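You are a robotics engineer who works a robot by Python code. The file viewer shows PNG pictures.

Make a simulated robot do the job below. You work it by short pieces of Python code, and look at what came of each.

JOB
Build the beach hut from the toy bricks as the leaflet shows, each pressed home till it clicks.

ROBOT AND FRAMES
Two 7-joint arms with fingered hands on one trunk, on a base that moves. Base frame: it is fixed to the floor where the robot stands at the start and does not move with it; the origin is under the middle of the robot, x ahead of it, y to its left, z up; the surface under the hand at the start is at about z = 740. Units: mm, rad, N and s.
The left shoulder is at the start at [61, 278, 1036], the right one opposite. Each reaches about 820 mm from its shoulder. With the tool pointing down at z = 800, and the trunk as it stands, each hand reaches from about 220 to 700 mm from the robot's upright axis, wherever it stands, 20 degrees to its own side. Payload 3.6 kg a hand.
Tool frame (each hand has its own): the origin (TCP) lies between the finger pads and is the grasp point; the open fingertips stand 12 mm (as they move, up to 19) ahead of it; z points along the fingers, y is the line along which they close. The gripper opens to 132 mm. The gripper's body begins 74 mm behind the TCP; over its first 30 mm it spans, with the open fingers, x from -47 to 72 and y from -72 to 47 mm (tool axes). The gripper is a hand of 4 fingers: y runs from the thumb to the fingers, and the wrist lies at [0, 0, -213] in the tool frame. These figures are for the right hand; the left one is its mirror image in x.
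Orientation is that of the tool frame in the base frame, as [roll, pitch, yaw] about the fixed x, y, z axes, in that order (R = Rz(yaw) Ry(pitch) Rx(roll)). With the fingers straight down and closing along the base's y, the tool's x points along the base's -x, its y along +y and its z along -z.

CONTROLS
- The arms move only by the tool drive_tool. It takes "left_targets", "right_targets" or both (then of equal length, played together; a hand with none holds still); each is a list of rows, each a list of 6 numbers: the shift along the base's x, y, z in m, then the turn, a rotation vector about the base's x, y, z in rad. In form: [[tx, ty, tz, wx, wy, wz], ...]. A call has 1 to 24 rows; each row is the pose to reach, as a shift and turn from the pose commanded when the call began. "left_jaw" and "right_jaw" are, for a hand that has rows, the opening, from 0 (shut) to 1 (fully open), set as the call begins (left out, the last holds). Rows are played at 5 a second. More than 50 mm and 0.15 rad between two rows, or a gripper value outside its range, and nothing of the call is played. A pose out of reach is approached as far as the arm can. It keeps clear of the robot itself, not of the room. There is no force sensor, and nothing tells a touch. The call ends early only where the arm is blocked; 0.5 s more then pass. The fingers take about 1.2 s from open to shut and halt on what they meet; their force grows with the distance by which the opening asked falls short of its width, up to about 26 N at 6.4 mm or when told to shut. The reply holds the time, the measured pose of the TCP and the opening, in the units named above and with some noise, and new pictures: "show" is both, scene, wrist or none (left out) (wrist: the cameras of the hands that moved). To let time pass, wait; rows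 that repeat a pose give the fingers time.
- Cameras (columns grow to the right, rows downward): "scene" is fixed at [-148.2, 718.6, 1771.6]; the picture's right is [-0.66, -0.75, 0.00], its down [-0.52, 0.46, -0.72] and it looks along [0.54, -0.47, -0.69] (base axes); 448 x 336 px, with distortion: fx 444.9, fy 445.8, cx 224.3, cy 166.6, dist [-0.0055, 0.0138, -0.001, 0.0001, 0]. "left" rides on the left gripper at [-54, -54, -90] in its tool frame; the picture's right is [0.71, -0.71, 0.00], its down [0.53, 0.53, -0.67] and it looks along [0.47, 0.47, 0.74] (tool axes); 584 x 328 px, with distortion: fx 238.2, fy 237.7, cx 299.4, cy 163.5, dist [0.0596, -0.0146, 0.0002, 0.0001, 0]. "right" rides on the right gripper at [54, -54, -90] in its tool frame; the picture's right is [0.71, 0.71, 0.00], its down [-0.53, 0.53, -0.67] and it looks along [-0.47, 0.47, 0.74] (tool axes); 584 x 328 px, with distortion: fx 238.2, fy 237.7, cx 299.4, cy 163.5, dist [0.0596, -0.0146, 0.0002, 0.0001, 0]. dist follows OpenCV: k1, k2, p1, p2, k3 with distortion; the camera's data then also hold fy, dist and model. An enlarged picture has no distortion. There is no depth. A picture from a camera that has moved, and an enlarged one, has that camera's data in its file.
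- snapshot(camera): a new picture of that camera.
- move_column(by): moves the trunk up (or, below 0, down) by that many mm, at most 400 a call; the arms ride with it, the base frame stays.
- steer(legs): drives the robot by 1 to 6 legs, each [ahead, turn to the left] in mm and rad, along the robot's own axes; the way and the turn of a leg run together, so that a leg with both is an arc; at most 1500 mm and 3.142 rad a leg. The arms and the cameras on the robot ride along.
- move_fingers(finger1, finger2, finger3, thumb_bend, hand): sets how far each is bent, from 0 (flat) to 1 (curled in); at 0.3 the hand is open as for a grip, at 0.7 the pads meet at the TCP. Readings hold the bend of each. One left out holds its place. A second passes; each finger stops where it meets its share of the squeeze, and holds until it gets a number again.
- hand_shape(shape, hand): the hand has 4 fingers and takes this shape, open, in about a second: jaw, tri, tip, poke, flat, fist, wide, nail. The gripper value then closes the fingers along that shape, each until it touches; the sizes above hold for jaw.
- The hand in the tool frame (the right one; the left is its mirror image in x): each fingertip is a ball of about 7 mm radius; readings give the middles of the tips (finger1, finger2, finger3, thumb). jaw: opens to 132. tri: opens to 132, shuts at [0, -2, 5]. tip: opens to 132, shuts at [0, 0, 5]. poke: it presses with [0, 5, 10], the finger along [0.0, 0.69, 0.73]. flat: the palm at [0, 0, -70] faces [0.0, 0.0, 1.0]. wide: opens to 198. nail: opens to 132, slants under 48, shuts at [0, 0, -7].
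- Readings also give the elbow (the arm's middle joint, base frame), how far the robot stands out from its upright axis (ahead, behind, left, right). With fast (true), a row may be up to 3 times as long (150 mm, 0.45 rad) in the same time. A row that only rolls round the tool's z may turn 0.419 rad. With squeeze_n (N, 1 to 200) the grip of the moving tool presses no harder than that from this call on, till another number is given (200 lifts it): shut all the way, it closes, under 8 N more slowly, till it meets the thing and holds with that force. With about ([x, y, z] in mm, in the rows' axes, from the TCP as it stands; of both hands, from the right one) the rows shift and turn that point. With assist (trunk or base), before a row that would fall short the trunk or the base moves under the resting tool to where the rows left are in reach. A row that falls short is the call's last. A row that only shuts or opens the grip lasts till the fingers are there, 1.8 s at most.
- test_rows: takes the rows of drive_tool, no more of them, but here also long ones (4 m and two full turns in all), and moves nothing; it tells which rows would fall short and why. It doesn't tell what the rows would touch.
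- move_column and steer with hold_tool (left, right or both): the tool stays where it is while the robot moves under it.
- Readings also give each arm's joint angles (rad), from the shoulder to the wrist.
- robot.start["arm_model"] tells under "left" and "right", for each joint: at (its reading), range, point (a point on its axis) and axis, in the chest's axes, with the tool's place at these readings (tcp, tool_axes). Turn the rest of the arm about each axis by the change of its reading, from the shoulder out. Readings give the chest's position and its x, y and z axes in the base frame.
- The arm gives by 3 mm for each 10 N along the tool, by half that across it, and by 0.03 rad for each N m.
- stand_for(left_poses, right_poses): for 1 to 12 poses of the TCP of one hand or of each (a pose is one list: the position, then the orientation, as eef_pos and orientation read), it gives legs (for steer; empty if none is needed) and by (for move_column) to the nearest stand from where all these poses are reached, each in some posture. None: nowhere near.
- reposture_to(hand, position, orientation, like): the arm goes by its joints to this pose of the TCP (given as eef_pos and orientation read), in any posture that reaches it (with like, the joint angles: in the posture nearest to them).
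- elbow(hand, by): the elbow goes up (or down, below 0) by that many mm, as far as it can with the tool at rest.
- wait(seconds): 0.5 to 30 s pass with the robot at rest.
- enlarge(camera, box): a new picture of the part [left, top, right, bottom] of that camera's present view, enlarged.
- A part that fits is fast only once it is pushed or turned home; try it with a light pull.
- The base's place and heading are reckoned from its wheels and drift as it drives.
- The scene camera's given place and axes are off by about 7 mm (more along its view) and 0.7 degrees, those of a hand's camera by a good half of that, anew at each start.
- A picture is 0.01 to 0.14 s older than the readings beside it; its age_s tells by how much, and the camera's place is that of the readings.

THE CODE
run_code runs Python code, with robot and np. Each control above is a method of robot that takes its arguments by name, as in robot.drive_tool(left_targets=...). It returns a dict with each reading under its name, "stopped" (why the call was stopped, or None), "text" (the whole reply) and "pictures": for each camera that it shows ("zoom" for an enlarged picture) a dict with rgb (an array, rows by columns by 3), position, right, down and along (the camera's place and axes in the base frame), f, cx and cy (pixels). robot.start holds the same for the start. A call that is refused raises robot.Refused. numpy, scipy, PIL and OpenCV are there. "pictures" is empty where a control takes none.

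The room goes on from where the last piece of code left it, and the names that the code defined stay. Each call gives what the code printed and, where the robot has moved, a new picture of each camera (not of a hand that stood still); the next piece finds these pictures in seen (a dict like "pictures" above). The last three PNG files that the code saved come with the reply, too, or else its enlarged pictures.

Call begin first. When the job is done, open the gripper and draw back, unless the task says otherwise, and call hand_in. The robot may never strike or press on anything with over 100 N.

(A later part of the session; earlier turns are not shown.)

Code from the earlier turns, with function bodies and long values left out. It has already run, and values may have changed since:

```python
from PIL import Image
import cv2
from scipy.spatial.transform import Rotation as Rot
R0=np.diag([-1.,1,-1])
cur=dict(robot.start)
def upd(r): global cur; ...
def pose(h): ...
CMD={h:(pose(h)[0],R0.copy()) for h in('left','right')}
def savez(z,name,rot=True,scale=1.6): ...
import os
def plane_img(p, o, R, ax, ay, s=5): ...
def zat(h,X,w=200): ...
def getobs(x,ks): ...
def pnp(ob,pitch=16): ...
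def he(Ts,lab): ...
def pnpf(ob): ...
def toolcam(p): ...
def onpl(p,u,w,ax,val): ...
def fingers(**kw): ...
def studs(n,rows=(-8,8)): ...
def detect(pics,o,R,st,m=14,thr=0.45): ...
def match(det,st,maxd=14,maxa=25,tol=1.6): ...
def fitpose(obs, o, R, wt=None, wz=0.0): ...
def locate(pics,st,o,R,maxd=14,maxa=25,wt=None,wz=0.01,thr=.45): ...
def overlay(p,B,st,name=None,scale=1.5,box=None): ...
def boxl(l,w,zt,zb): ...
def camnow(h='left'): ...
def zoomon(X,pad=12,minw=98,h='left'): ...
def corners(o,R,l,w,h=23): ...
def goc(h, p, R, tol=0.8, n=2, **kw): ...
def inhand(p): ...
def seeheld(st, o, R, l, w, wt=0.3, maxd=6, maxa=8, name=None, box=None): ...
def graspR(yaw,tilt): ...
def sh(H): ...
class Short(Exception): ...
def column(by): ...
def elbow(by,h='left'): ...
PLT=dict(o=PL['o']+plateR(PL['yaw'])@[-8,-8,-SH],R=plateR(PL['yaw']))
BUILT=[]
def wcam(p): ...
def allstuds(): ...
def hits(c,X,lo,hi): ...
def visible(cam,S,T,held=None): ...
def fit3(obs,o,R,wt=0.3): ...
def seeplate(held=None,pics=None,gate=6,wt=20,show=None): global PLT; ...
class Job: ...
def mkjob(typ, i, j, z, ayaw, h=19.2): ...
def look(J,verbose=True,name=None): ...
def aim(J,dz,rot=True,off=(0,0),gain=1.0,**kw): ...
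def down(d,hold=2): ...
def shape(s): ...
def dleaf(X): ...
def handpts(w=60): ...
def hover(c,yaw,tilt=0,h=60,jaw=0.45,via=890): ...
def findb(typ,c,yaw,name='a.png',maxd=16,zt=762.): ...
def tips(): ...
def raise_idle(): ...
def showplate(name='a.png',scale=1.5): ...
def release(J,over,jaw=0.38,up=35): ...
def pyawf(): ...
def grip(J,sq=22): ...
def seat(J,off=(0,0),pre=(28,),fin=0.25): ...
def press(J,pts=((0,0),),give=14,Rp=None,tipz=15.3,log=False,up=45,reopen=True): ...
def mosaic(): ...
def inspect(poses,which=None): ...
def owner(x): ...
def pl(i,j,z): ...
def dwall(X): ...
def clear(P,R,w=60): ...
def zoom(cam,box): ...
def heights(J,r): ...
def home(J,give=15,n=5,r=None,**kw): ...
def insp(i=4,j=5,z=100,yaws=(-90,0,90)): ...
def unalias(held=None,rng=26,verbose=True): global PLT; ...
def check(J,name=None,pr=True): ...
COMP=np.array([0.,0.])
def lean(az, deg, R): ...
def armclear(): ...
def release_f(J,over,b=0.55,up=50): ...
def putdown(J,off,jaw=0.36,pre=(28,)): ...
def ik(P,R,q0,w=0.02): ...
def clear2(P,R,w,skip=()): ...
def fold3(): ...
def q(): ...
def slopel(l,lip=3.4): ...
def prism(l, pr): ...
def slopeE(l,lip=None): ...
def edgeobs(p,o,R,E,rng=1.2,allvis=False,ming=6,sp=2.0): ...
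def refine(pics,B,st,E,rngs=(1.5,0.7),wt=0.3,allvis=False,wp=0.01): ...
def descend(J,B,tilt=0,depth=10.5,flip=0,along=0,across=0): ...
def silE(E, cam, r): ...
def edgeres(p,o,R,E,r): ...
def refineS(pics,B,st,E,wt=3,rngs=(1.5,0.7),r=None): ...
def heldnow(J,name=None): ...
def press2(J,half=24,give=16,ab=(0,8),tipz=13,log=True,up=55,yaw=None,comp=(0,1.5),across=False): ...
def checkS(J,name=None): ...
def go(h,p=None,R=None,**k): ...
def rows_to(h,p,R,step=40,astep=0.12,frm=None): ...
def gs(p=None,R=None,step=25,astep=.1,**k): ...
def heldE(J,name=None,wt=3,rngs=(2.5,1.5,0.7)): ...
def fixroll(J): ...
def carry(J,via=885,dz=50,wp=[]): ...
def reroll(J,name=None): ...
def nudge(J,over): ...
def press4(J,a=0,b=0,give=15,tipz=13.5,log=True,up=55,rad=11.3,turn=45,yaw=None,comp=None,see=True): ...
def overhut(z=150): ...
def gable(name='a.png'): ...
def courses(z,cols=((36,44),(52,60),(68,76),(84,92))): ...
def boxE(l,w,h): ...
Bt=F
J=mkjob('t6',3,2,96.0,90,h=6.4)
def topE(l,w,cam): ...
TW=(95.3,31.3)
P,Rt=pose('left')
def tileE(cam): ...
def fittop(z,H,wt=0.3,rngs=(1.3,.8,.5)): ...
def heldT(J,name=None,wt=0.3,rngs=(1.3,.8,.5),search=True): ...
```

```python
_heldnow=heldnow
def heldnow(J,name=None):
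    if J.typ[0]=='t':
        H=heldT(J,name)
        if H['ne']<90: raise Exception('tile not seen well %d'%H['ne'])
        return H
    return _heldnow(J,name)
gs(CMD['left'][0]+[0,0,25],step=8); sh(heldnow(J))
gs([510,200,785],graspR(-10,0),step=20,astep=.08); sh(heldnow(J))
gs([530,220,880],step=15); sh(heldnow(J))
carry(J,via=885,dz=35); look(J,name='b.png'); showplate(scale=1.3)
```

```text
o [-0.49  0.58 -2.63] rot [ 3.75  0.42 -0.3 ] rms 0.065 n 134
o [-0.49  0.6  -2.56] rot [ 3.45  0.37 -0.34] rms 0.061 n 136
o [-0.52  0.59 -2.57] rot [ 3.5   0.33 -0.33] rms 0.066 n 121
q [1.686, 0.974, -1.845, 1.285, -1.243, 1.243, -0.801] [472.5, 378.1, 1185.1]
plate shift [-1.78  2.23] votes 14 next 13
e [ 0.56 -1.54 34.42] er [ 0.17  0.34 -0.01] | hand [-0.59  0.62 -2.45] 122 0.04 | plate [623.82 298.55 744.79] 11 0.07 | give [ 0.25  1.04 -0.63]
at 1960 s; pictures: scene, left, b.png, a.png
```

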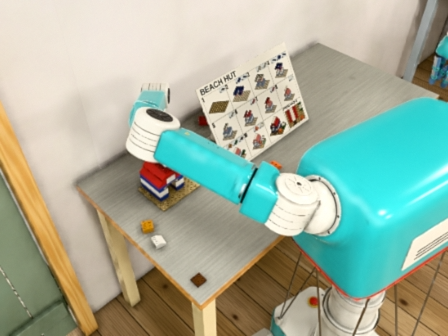

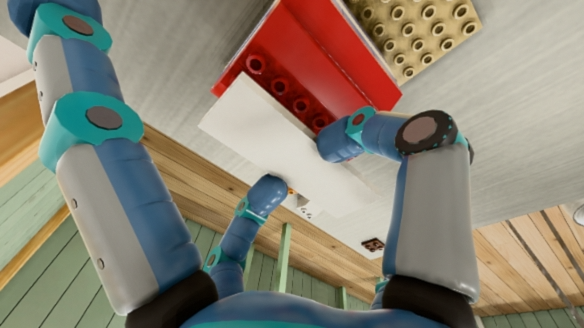

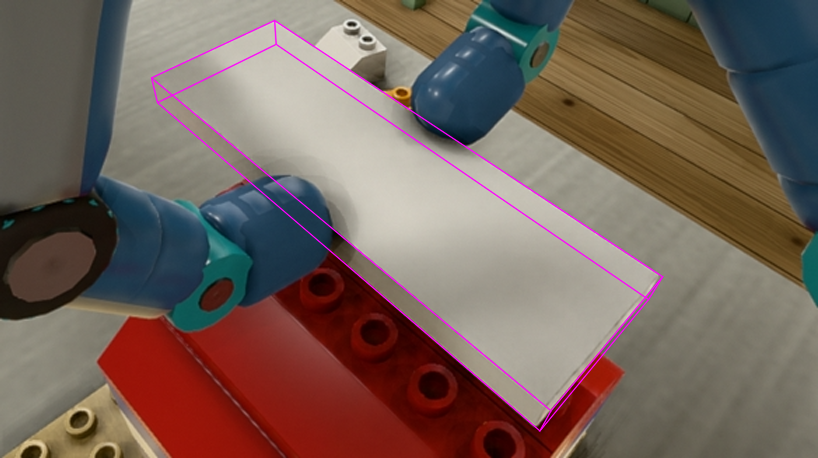

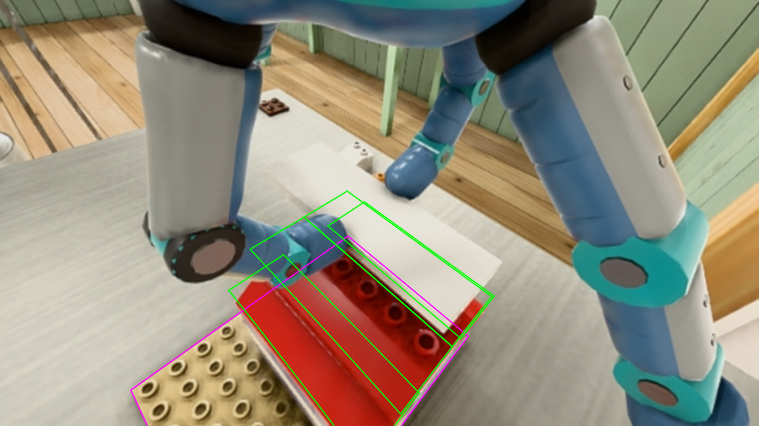

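```python
_seeplate=seeplate
BOXES=[[140,0,420,157],[140,130,420,287],[330,0,500,96]]
def seeplate(held=None,pics=None,**k):
    if pics is None: pics=[wcam(zoom('left',b)) for b in BOXES]
    return _seeplate(held=held,pics=pics,**k)
look(J); aim(J,20,step=6); look(J); aim(J,12,step=4); look(J); aim(J,7,step=3); look(J,name='a.png')
```

```text
e [ 0.71 -1.45 34.72] er [0.18 0.39 0.02] | hand [-0.59  0.62 -2.46] 121 0.04 | plate [623.77 298.57 744.41] 25 0.07 | give [ 0.25  1.04 -0.63]
e [-0.33  0.23 20.96] er [ 0.03 -0.12  0.04] | hand [-0.6   0.61 -2.49] 122 0.04 | plate [623.38 297.8  743.26] 21 0.05 | give [ 0.52  0.34 -1.31]
e [-0.1  -0.4  11.73] er [ 0.02 -0.13  0.07] | hand [-0.6   0.62 -2.48] 132 0.05 | plate [622.72 297.21 744.91] 19 0.04 | give [-0.55 -0.21  0.05]
e [0.3  0.43 7.74] er [ 0.1  -0.13  0.03] | hand [-0.58  0.65 -2.42] 133 0.04 | plate [621.86 298.34 743.94] 19 0.04 | give [-0.84  0.57 -0.22]
at 1963 s; pictures: scene, left, a.png
```

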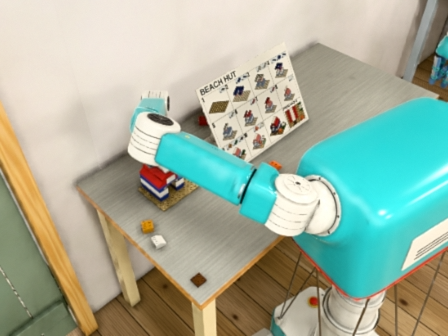

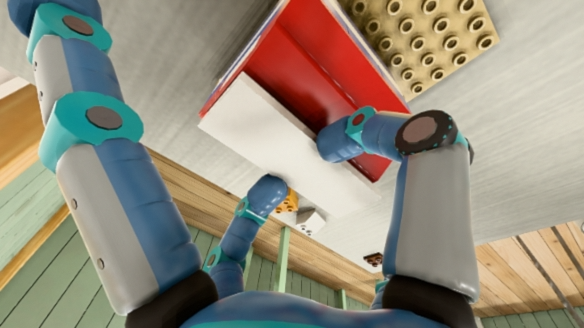

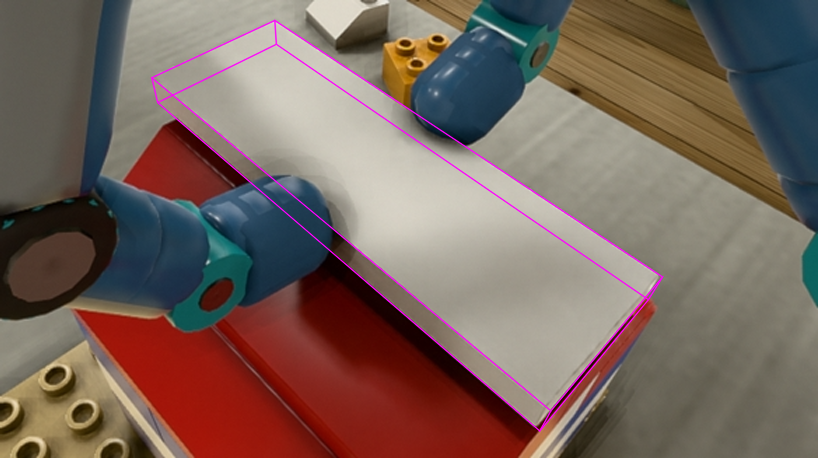

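```python
def setlight(J,maxover=1.3):
    for i in range(4):
        if np.abs(J.e[:2]).max()<0.35 and J.e[2]<6.6: break
        aim(J,6,gain=.9,rot=np.abs(J.er).max()>0.4); look(J,verbose=False)
    print('above',J.e,J.er); c0=CMD['left'][0][2]-J.e[2]
    for i in range(7):
        lat=-(PLT['R']@np.r_[J.e[:2],0])*0.7 if J.e[2]>3.9 else np.zeros(3)
        go('left',CMD['left'][0]+lat+[0,0,-1.0],verbose=False,hold=2); look(J,verbose=False)
        over=J.e[2]-(CMD['left'][0][2]-c0); print('e',J.e,'er',J.er,'over %.1f'%over,'hand',J.H['o'])
        if over>maxover and J.e[2]<4.2: break
    return over
over=setlight(J); heldnow(J,'a.png');
```

```text
above [-0.21  0.07  5.69] [ 0.04 -0.15  0.07]
e [-0.05  0.33  4.99] er [-0.1   0.07  0.46] over 0.3 hand [-0.61  0.7  -2.37]
e [-0.02  0.4   5.04] er [-0.12  0.03  0.44] over 1.3 hand [-0.61  0.68 -2.41]
e [0.05 0.38 5.13] er [-0.07 -0.07  0.42] over 2.4 hand [-0.62  0.72 -2.52]
e [-0.01  0.22  5.12] er [ 0.   -0.57  0.46] over 3.4 hand [-0.62  0.97 -2.66]
e [-0.05  0.27  5.03] er [-0.03 -0.47  0.44] over 4.3 hand [-0.61  0.97 -2.67]
e [0.03 0.27 5.02] er [-0.   -0.41  0.44] over 5.3 hand [-0.6   1.01 -2.93]
e [-0.04  0.29  4.74] er [-0.06 -1.06  0.48] over 6.0 hand [-0.65  1.67 -3.59]
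at 1970 s; pictures: scene, left, a.png
```

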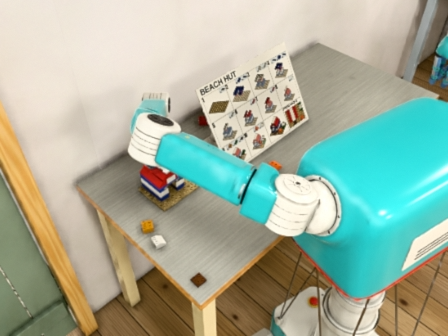

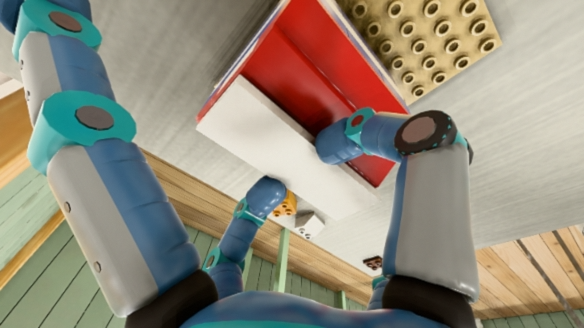

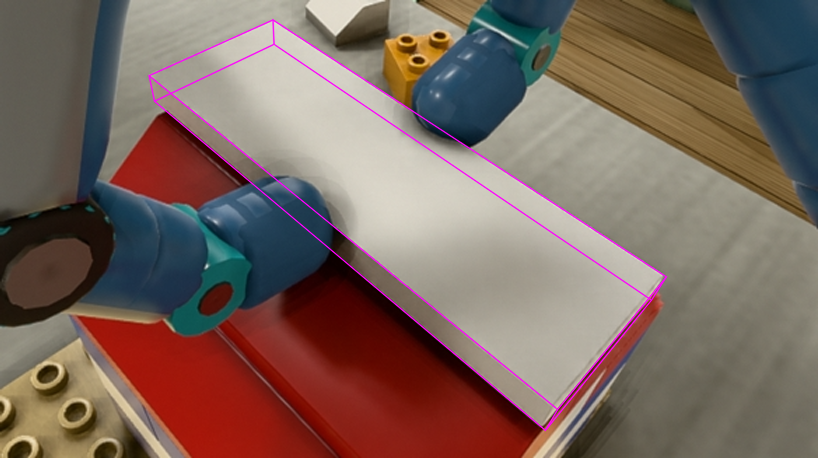

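```python
down(-4.5); look(J)
def ovm(z,name,scale=1.8,extra=[]):
    L=[]
    for k in(-1,-2,-3,-4):
        b=BUILT[k]
        if b['typ']!='s6': continue
        Jb=mkjob('s6',b['i'],b['j'],b['z'],90 if b['studs'][0][0]==b['i'] else -90)
        L+=[[Jb.ol+Jb.Rl@np.array(p) for p in l] for l in slopel(96,6.4)]
    overlay(z,PLT,[],name,scale=scale,box=L+extra)
z=wcam(zat('left',pl(4.3,7.8,99),98)); savez(z,'a.png',scale=1.8); ovm(z,'b.png')
```

```text
e [-0.15  0.31  4.65] er [-0.09 -0.92  0.51] | hand [-0.66  1.77 -3.16] 139 0.05 | plate [620.08 298.   743.85] 24 0.04 | give [-1.44 -0.18 -0.41]
at 1971 s; pictures: scene, a.png, b.png
```

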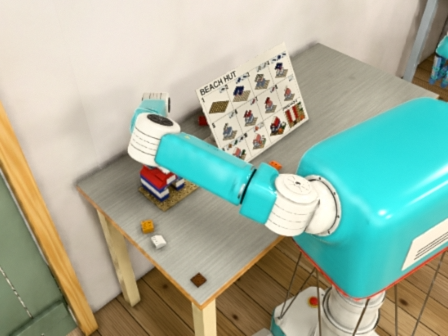

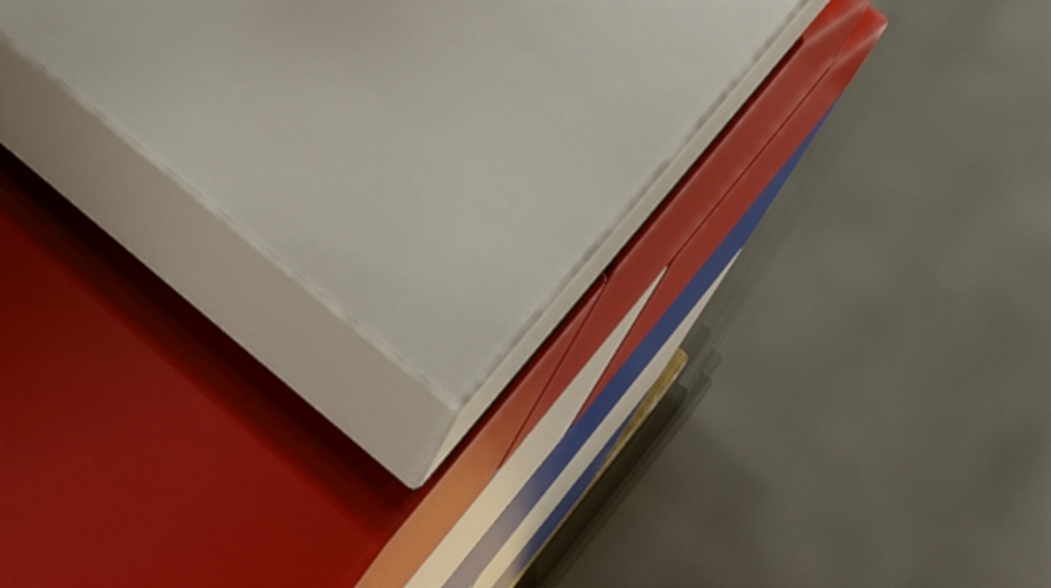

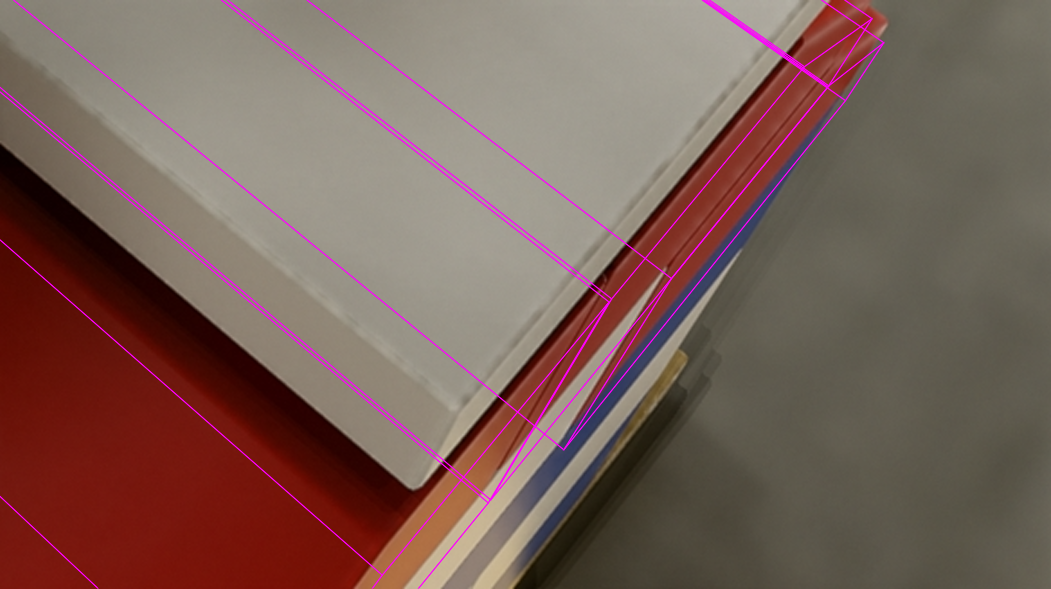

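```python
down(-3.5); look(J); aim(J,7.5); look(J); aim(J,6.5); look(J)
def touch(J,off):
    aim(J,6.3,off=off,rot=np.abs(J.er).max()>0.3); look(J,verbose=False)
    if np.abs(J.e[:2]-off).max()>0.3: aim(J,6.0,off=off,rot=False); look(J,verbose=False)
    e0=J.e.copy(); down(J.e[2]-2.8); look(J,verbose=False); print('off',off,'from',e0,'->',J.e,J.er,'hand',J.H['o'])
    return J.e[2]
for off in [(0,0),(0.6,-0.6),(-0.6,-0.6),(0.6,0.6),(-0.6,0.6)]:
    zz=touch(J,np.array(off,float))
    if zz<4.25: break
    down(-3.6); look(J,verbose=False)
heldnow(J,'a.png');
```

```text
e [-0.8   0.38  3.79] er [0.37 0.26 0.14] | hand [-0.47  2.78 -0.11] 127 0.02 | plate [620.12 299.16 745.32] 25 0.05 | give [-1.34 -0.08 -0.41]
e [0.01 0.34 4.95] er [-0.11 -0.9   0.49] | hand [-0.48  1.95 -0.67] 132 0.05 | plate [620.86 300.6  748.28] 27 0.05 | give [-0.56 -0.68 -2.04]
e [-0.06  0.47  6.85] er [  0.03 -12.94   0.3 ] | hand [-1.03  4.38  3.05] 135 0.05 | plate [620.13 299.49 744.72] 19 0.04 | give [-1.31 -0.25 -0.36]
off [0. 0.] from [-0.3   0.38  4.33] -> [-0.26  0.39  4.3 ] [-0.19 -0.06  0.56] hand [-1.93  3.17  4.42]
off [ 0.6 -0.6] from [-0.73  0.05  4.11] -> [-0.26  0.05  4.5 ] [ 0.02 -0.17  0.41] hand [-3.62  3.85 10.01]
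off [-0.6 -0.6] from [-0.27 -0.01  4.48] -> [-0.18 -0.02  4.53] [ 0.01 -0.09  0.42] hand [-3.94  1.91 15.19]
off [0.6 0.6] from [-0.29  0.06  4.33] -> [-0.3   0.09  4.32] [ 0.05 -0.08  0.26] hand [-3.25  1.92 21.25]
off [-0.6  0.6] from [-0.37  0.05  4.49] -> [-0.17  0.16  4.59] [-0.02  0.04  0.27] hand [-2.2  -0.65 26.17]
at 1992 s; pictures: scene, left, a.png
```

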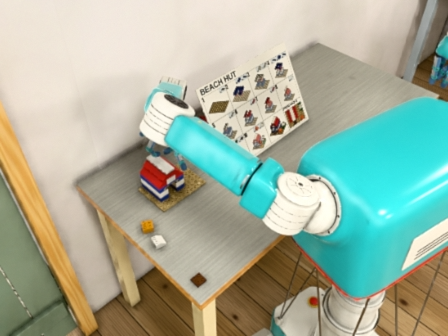

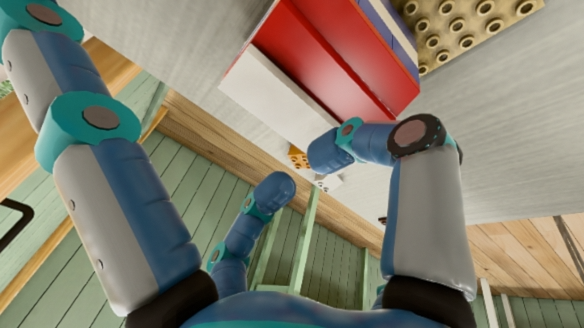

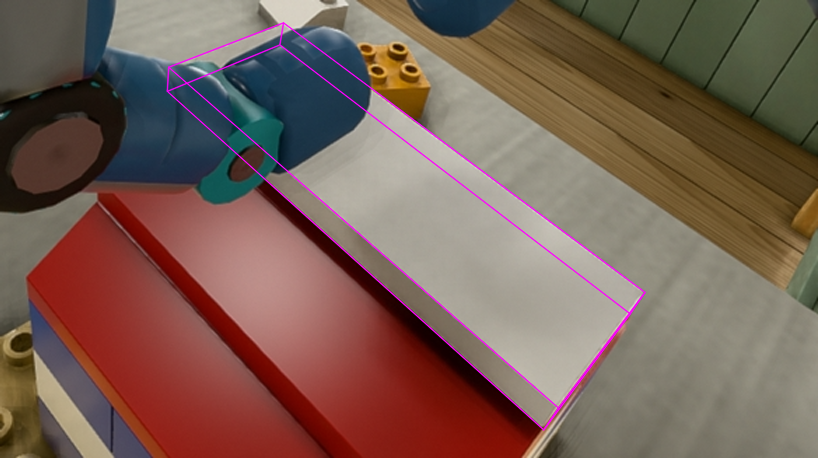

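```python
go('left',CMD['left'][0]+[0,0,30],verbose=False); go('left',pl(4,5,165),graspR(pyawf(),0),verbose=False); shape('jaw'); go('left',jaw=0.8,verbose=False); overhut(165)
def gable(name='a.png',zh=90,zc=92):
    if cur['left_shape']!='jaw': shape('jaw')
    R=graspR(pyawf()-135,0)
    go('left',pl(4,2,165)-PLT['R'][:,1]*80,R,jaw=0.7,verbose=False); go('left',pl(4,2,zh)-PLT['R'][:,1]*80,R,verbose=False,hold=3)
    z=zat('left',pl(4,2,zc),110); savez(z,name,scale=2); return z
z=gable()
```

```text
plate shift [0.11 0.81] votes 13 next 13
at 2003 s; pictures: scene, left, a.png
```

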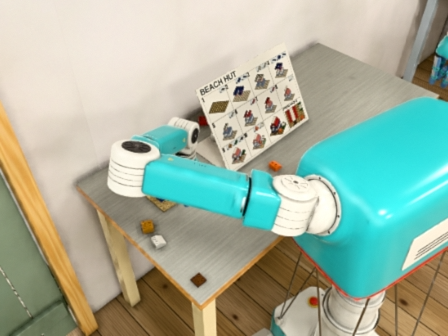

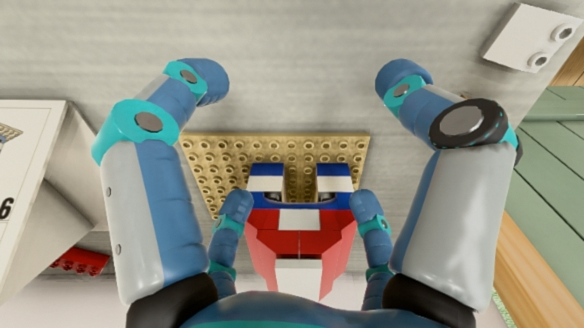

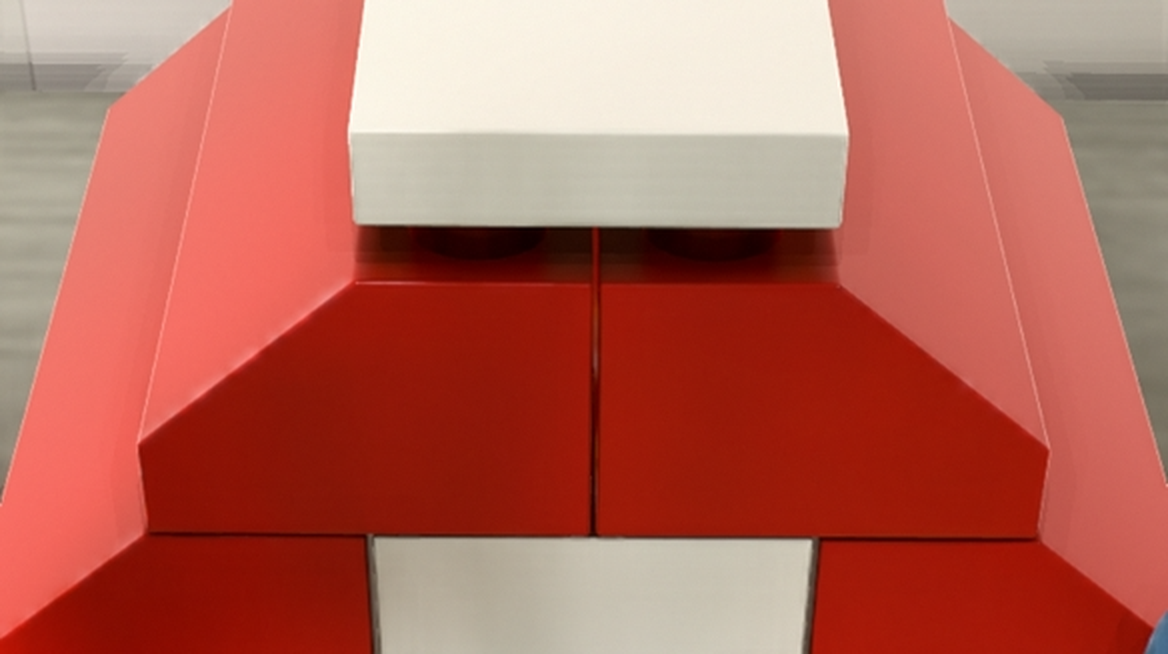

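```python
import inspect
print(J.typ,J.ol,J.rec,PLT['o'],pyawf(),COMP)
overhut(165)
print(PLT['o'],pyawf()); q()
z=zat('left',PLT['o']+PLT['R']@J.ol,130); 
im=z['rgb'].copy()
savez(z,'a.png',scale=2)
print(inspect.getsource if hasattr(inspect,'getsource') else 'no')
```

```text
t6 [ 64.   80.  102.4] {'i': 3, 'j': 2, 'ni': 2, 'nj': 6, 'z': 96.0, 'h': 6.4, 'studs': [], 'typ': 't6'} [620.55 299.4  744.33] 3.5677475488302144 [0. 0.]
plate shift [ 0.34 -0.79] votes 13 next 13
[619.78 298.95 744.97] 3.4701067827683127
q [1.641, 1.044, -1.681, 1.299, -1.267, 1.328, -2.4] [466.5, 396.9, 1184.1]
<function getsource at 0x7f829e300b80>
at 2006 s; pictures: scene, left, a.png
```

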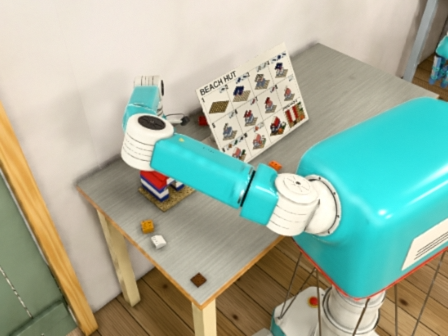

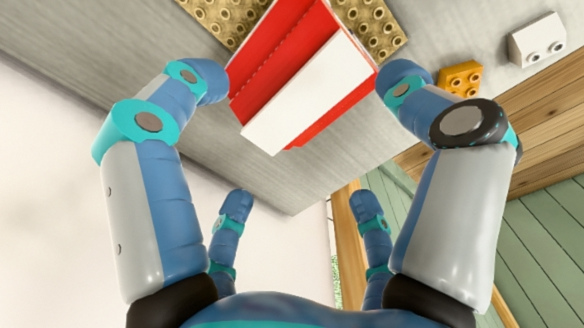

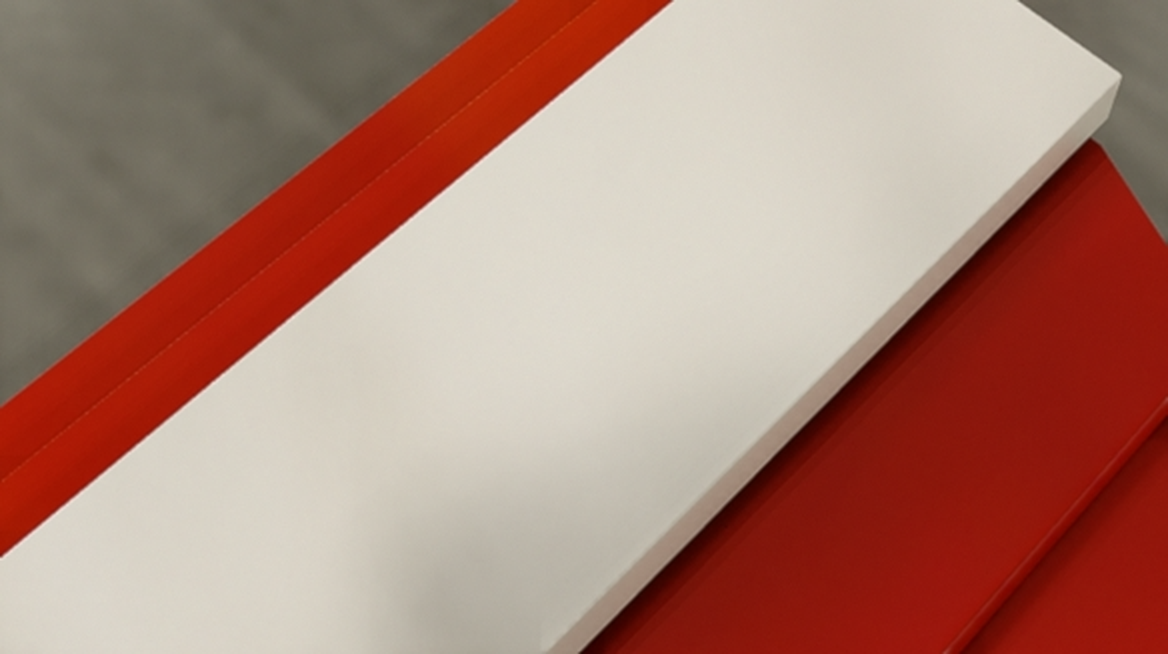

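```python
press4(J,give=18,tipz=13,comp=(-0.5,1.5),yaw=-43,see=False)
z=gable()
```

```text
press (0, 0) [(6.5, 0.2), (6.1, 2.3), (4.0, 2.7), (5.3, 6.5), (5.2, 8.9), (3.3, 9.5), (3.4, 12.1), (3.3, 14.5), (3.1, 16.8), (0.9, 15.8), (0.8, 17.9)] drift [-0.61 -0.3 ]
at 2034 s; pictures: scene, left, a.png
```

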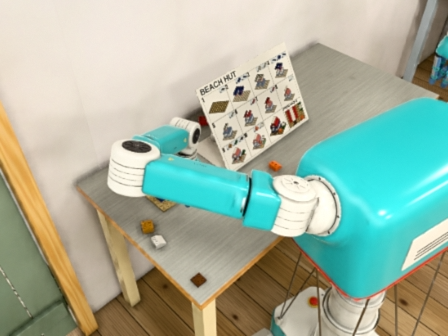

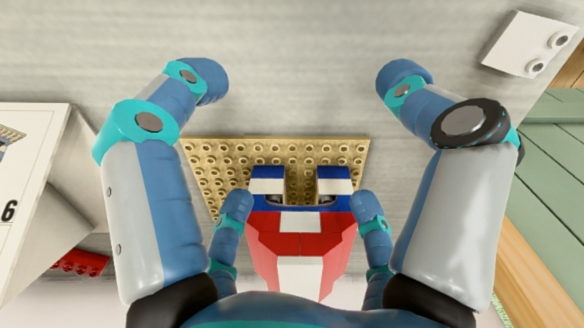

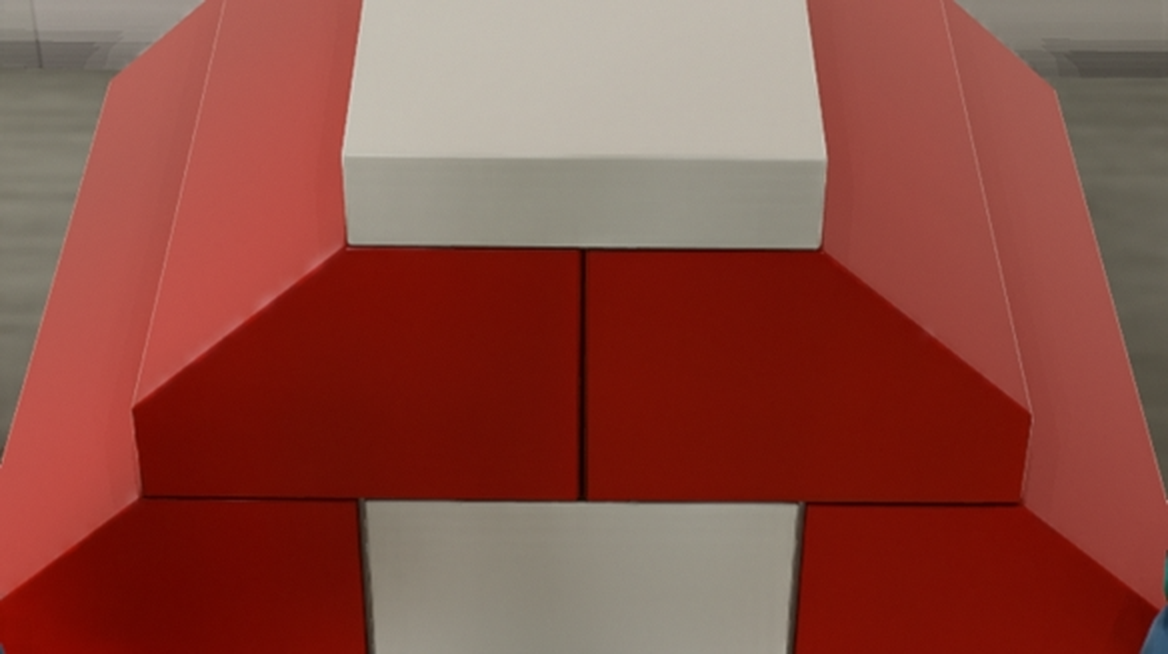

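```python
overhut(165); print(PLT['o'],pyawf())
press4(J,a=20,give=18,tipz=13,comp=(-0.5,1.5),yaw=-43,see=False)
press4(J,a=-20,give=18,tipz=13,comp=(-0.5,1.5),yaw=-43,see=False)
z=gable()
```

```text
plate shift [0.17 0.79] votes 13 next 13
[620.58 299.11 744.33] 3.5192427166108495
press (20, 0) [(4.7, -1.6), (3.9, 0.1), (1.4, 0.1), (1.1, 2.3), (1.1, 4.8), (1.3, 7.5), (1.3, 10.0), (1.3, 12.5), (1.1, 14.8), (1.0, 17.2), (1.3, 18.3)] drift [0.85 0.54]
press (-20, 0) [(5.0, 0.3), (3.8, 1.6), (1.9, 2.2), (1.7, 4.5), (1.8, 7.1), (1.7, 9.5), (1.6, 11.9), (2.0, 14.8), (1.6, 16.9), (-1.1, 15.3), (-1.6, 17.3), (-1.6, 18.0)] drift [-0.73 -3.2 ]
at 2088 s; pictures: scene, a.png
```

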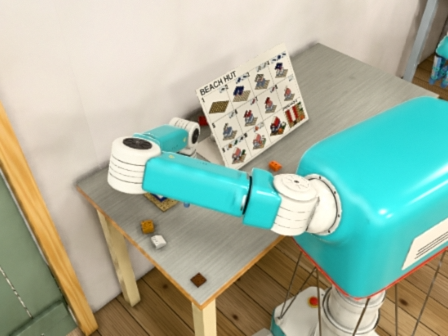

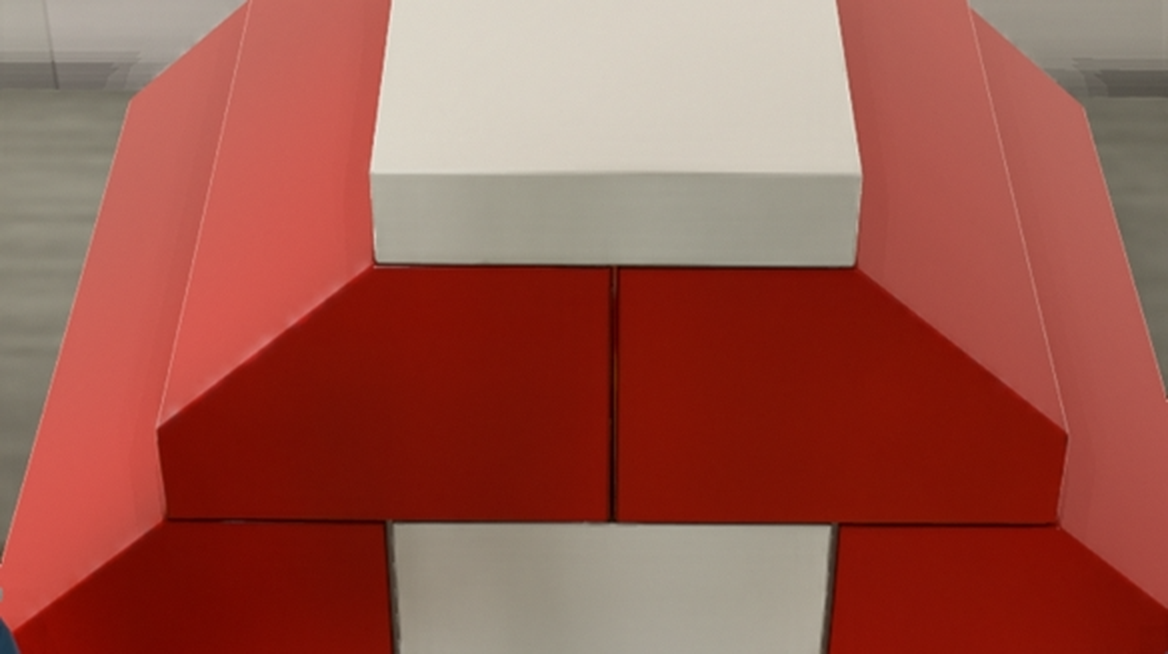

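```python
overhut(165); print(PLT['o'],pyawf())
R=graspR(pyawf()-45,0)
P=pl(4,5,165)+PLT['R'][:,0]*85; print(clear(P-[0,0,60],R))
go('left',P,R,verbose=False); go('left',P-[0,0,60],R,verbose=False,hold=3); q()
unalias(); seeplate(); print(PLT['o'],pyawf())
savez(zat('left',pl(5,6.7,96),90),'a.png',scale=2)
savez(zat('left',pl(5,3.3,96),90),'b.png',scale=2)
```

```text
plate shift [0.34 0.48] votes 13 next 13
[621.03 298.99 743.93] 3.5885836322775044
(-2.1, 'cam')
q [1.632, 0.778, -1.796, 1.154, -1.216, 1.199, -1.527] [496.6, 324.0, 1157.3]
[620.74 298.18 742.65] 3.5080218806104475
at 2093 s; pictures: scene, left, a.png, b.png
```

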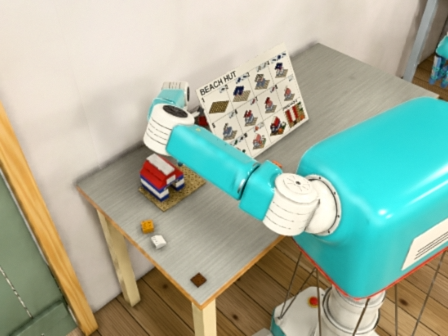

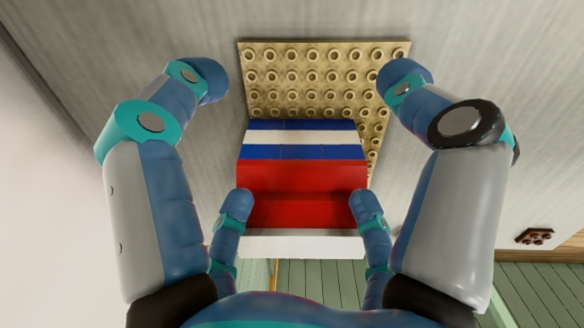

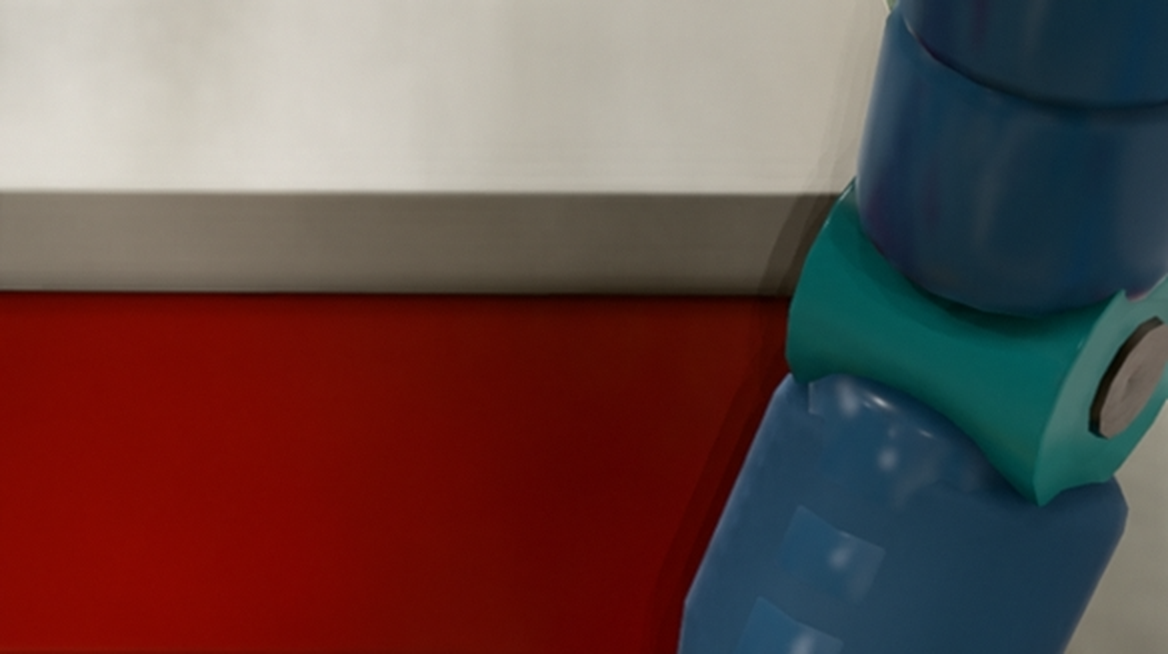

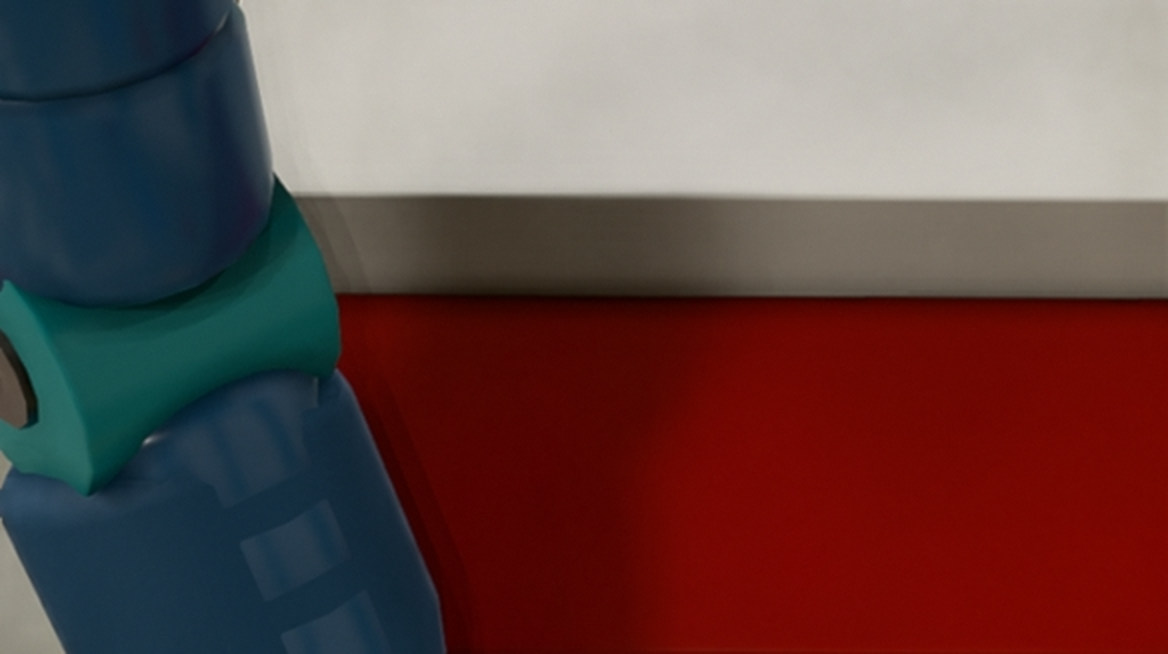

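```python
BUILT.append(J.rec); Jtile=J
P=CMD['left'][0]; go('left',P+[0,10,60],verbose=False); go('left',pl(4,3,175),verbose=False,hold=1)
print(os.getcwd(),sorted(os.listdir('.')))
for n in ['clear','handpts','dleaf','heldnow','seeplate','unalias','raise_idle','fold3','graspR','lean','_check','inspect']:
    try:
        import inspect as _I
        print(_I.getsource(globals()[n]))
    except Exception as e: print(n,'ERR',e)
```

```text
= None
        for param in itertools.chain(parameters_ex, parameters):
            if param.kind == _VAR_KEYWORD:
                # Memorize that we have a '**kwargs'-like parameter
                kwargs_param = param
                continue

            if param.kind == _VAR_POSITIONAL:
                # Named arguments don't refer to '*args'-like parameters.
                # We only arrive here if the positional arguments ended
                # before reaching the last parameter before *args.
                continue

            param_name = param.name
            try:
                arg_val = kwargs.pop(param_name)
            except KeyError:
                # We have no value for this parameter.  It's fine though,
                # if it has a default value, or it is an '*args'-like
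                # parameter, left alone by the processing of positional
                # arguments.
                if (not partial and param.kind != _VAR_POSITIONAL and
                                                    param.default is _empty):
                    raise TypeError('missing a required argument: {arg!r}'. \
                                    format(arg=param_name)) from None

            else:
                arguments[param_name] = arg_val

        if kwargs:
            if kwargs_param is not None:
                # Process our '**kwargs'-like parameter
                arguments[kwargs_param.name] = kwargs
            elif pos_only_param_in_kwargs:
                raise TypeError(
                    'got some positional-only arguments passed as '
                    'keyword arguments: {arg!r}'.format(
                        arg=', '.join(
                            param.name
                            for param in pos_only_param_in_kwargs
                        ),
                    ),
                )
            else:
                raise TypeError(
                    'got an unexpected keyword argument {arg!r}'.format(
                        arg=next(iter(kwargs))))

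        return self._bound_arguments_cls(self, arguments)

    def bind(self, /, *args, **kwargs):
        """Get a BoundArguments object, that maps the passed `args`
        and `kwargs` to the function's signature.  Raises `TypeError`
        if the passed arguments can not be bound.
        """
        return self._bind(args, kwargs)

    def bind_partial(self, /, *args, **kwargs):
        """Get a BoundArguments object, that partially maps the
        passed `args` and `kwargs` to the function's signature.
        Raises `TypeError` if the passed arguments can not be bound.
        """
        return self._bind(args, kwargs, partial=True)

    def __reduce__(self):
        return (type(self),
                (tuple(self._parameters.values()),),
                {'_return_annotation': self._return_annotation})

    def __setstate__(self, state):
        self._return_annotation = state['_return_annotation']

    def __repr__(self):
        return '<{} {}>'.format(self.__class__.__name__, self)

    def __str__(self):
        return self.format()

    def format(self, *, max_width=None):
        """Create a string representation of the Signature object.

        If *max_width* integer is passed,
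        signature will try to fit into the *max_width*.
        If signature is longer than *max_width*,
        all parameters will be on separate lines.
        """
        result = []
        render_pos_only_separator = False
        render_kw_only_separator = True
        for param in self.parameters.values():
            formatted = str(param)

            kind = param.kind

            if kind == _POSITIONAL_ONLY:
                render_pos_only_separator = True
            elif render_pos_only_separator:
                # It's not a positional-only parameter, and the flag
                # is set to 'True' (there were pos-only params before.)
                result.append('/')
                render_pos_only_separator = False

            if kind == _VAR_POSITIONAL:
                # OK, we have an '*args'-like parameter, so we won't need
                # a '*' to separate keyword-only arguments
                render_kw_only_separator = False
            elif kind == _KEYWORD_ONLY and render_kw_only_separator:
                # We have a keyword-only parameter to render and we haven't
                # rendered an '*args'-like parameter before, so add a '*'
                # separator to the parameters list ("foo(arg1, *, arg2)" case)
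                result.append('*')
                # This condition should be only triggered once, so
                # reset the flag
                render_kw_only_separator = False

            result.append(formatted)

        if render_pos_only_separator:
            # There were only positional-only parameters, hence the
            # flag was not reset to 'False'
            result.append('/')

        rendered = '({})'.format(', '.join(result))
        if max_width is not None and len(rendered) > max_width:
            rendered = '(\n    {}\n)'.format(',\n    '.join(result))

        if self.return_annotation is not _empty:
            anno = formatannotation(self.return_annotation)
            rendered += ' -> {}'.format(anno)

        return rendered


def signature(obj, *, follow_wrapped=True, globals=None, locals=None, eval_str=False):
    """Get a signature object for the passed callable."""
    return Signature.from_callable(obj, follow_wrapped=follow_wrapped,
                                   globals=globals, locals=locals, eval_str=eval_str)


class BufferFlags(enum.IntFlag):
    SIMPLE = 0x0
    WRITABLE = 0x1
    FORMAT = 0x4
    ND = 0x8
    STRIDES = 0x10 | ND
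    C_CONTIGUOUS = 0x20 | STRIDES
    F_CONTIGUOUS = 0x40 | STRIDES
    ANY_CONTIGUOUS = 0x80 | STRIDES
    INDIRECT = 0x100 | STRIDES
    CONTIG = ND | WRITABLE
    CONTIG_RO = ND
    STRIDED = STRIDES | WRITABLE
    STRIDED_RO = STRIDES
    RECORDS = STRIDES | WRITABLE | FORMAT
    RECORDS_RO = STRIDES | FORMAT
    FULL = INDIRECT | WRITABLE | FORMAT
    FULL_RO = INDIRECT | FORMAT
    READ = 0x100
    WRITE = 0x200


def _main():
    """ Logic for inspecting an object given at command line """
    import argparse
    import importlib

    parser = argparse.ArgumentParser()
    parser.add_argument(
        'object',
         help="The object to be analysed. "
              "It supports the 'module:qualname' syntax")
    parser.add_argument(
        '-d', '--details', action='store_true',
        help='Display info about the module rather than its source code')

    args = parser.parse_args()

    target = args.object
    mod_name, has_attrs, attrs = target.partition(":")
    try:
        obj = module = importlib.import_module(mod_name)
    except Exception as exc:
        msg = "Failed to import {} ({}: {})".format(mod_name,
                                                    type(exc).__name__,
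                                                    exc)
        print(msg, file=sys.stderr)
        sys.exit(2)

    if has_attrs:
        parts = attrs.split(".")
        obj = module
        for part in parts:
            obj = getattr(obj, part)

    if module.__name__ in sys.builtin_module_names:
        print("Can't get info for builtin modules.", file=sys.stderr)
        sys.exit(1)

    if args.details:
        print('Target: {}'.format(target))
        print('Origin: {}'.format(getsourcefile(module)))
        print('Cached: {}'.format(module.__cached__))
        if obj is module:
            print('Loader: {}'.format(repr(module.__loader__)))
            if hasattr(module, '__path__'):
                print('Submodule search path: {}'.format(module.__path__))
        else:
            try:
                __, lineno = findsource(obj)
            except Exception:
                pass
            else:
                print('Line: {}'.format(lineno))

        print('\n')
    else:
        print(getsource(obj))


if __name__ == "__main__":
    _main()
at 2095 s; pictures: scene, left
```

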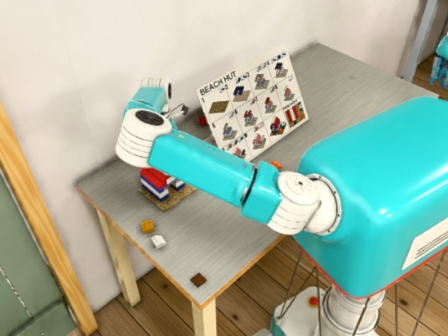

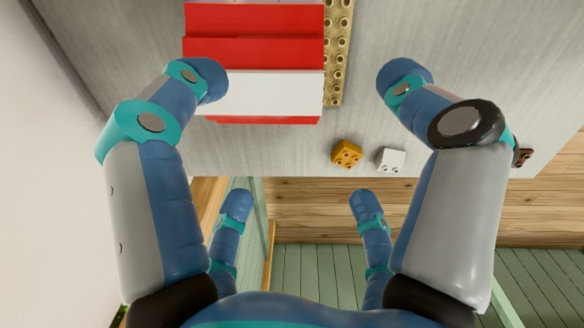

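```python
import linecache, re
_I=inspect
print(insp.__code__.co_filename, os.getcwd(), sorted(os.listdir('.')))
ks_=[k for k in linecache.cache if k[:5]==insp.__code__.co_filename[:5]]; print(len(ks_),ks_[:3])
srcs=[]
for k in ks_:
    t=''.join(linecache.cache[k][2]) if len(linecache.cache[k])>2 else ''
    m=re.search(r'^def inspect\(.*?(?=^\S)',t+'\nX',re.S|re.M)
    if m: srcs.append((k,m.group(0)))
print([k for k,_ in srcs]); print(srcs[-1][1] if srcs else None)
```

```text
code63 /workdir/runs/start0 ['.link', '.mark', '.new', '.shown', 'a.png', 'b.png', 'c.png', 'now.json', 'pics', 'printed.txt']
11 ['code6', 'code60', 'code61']
[]
None
at 2095 s; pictures: none, as the robot has not moved
```

```python
ks_=sorted([k for k in linecache.cache if re.match(r'code\d+$',k)],key=lambda s:int(s[4:])); print(len(ks_))
srcs=[]
for k in ks_:
    t=''.join(linecache.cache[k][2]) if len(linecache.cache[k])>2 else ''
    m=re.search(r'^def inspect\(.*?(?=^\S)',t+'\nX',re.S|re.M)
    if m: srcs.append((k,m.group(0)))
print([k for k,_ in srcs]); print(srcs[-1][1] if srcs else None)
```

```text
161
['code59']
at 2095 s; pictures: none, as the robot has not moved
```

```python
exec(srcs[-1][1])
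go('left',[520,230,915],graspR(-20,0),verbose=False); q()
shape('tip'); go('left',jaw=0.45,hold=1,verbose=False)
fold3(); tips(); print(cur['left_bend'])
for b in (0.3,0.5,0.55,0.6,0.65,0.7,0.8,0.9,1.0):
    upd(robot.move_fingers(hand='left',finger1=b)); print(b,cur['left_bend'],cur['left_fingertips'])
```

```text
q [1.874, 1.377, -1.895, 2.178, -1.375, 1.159, -0.714] [400.7, 469.5, 1236.3]
w 93.2 [0.0, 0.52, 1.0, 0.52] [[-99.8, -0.1, -13.0], [-0.4, 35.9, 5.0], [-17.1, -0.3, -39.1], [-0.5, -37.2, 4.5]]
[0.0, 0.52, 1.0, 0.52]
0.3 [0.29, 0.52, 1.0, 0.52] [[-74.4, 0.0, 5.8], [-0.4, 35.9, 5.0], [-17.1, -0.3, -39.1], [-0.5, -37.2, 4.5]]
0.5 [0.44, 0.52, 1.0, 0.52] [[-48.3, 0.0, 8.5], [-0.4, 35.9, 5.0], [-17.1, -0.3, -39.1], [-0.5, -37.2, 4.5]]
0.55 [0.55, 0.52, 1.0, 0.52] [[-31.9, -0.5, 4.5], [-0.4, 35.9, 5.0], [-17.1, -0.3, -39.1], [-0.5, -37.2, 4.5]]
0.6 [0.6, 0.52, 1.0, 0.52] [[-22.9, 0.4, 5.3], [-0.4, 35.9, 5.0], [-17.1, -0.3, -39.1], [-0.5, -37.2, 4.5]]
0.65 [0.65, 0.52, 1.0, 0.52] [[-14.2, 0.1, 5.1], [-0.4, 35.9, 5.0], [-17.1, -0.3, -39.1], [-0.4, -35.9, 5.1]]
0.7 [0.7, 0.52, 1.0, 0.52] [[-6.8, 0.0, 4.3], [-0.4, 35.9, 5.0], [-17.1, -0.3, -39.1], [-0.4, -35.9, 5.1]]
0.8 [0.79, 0.52, 1.0, 0.52] [[6.5, -0.2, -6.2], [-0.4, 35.9, 5.0], [-17.1, -0.3, -39.1], [-0.4, -35.9, 5.1]]
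0.9 [0.86, 0.52, 1.0, 0.52] [[11.5, 0.6, -16.8], [-0.4, 35.9, 5.0], [-17.4, -0.5, -40.6], [-0.4, -35.9, 5.1]]
1.0 [0.89, 0.52, 1.0, 0.39] [[11.7, 0.1, -22.2], [-0.4, 35.9, 5.0], [-16.7, -0.3, -40.3], [0.2, -36.6, 5.5]]
at 2113 s; pictures: scene, left
```

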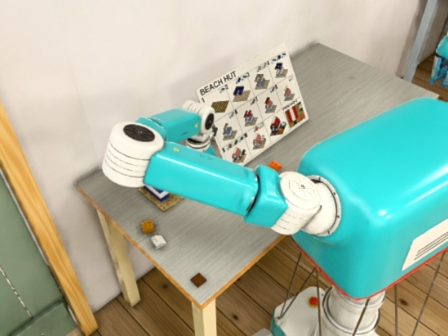

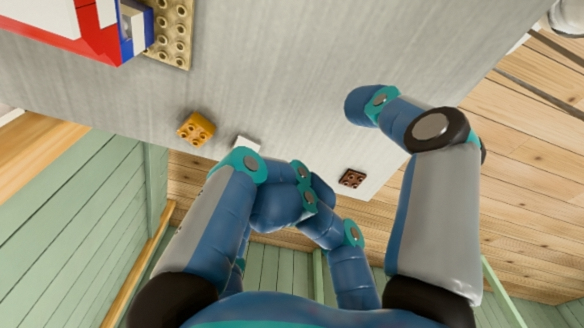

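```python
ims=[]
for b in (0.65,0.6,0.55,0.45):
    upd(robot.move_fingers(hand='left',finger1=b)); upd(robot.move_fingers(hand='left',finger1=b)); print(b,cur['left_bend'],cur['left_fingertips'][0])
    p=robot.snapshot(camera='left')['pictures']['left']; p=toolcam(wcam(p)); p['f']=238.2; p['fy']=237.7; p['dist']=np.array([0.0596,-0.0146,0.0002,0.0001,0])
    im,valid=plane_img(p,np.array([0,-10.,0]),np.array([[1,0,0],[0,0,1.],[0,-1,0]]).T,(-80,10),(-85,25),s=4)
    im=np.clip(im*valid[...,None],0,255).astype('u1').copy()
    for x in range(-80,10,10): cv2.line(im,((x+80)*4,0),((x+80)*4,439),(255,255,0) if x==0 else (255,0,0),1)
    for z in range(-80,25,10): cv2.line(im,(0,(z+85)*4),(359,(z+85)*4),(255,255,0) if z==0 else (255,0,0),1)
    ims.append(im)
Image.fromarray(np.hstack(ims)).save('a.png')
```

```text
0.65 [0.65, 0.52, 1.0, 0.52] [-15.1, 0.0, 5.2]
0.6 [0.6, 0.52, 1.0, 0.52] [-22.7, 0.8, 4.8]
0.55 [0.55, 0.52, 1.0, 0.52] [-31.2, -0.1, 5.8]
0.45 [0.45, 0.52, 1.0, 0.52] [-48.0, -0.1, 4.9]
at 2121 s; pictures: scene, left, a.png
```

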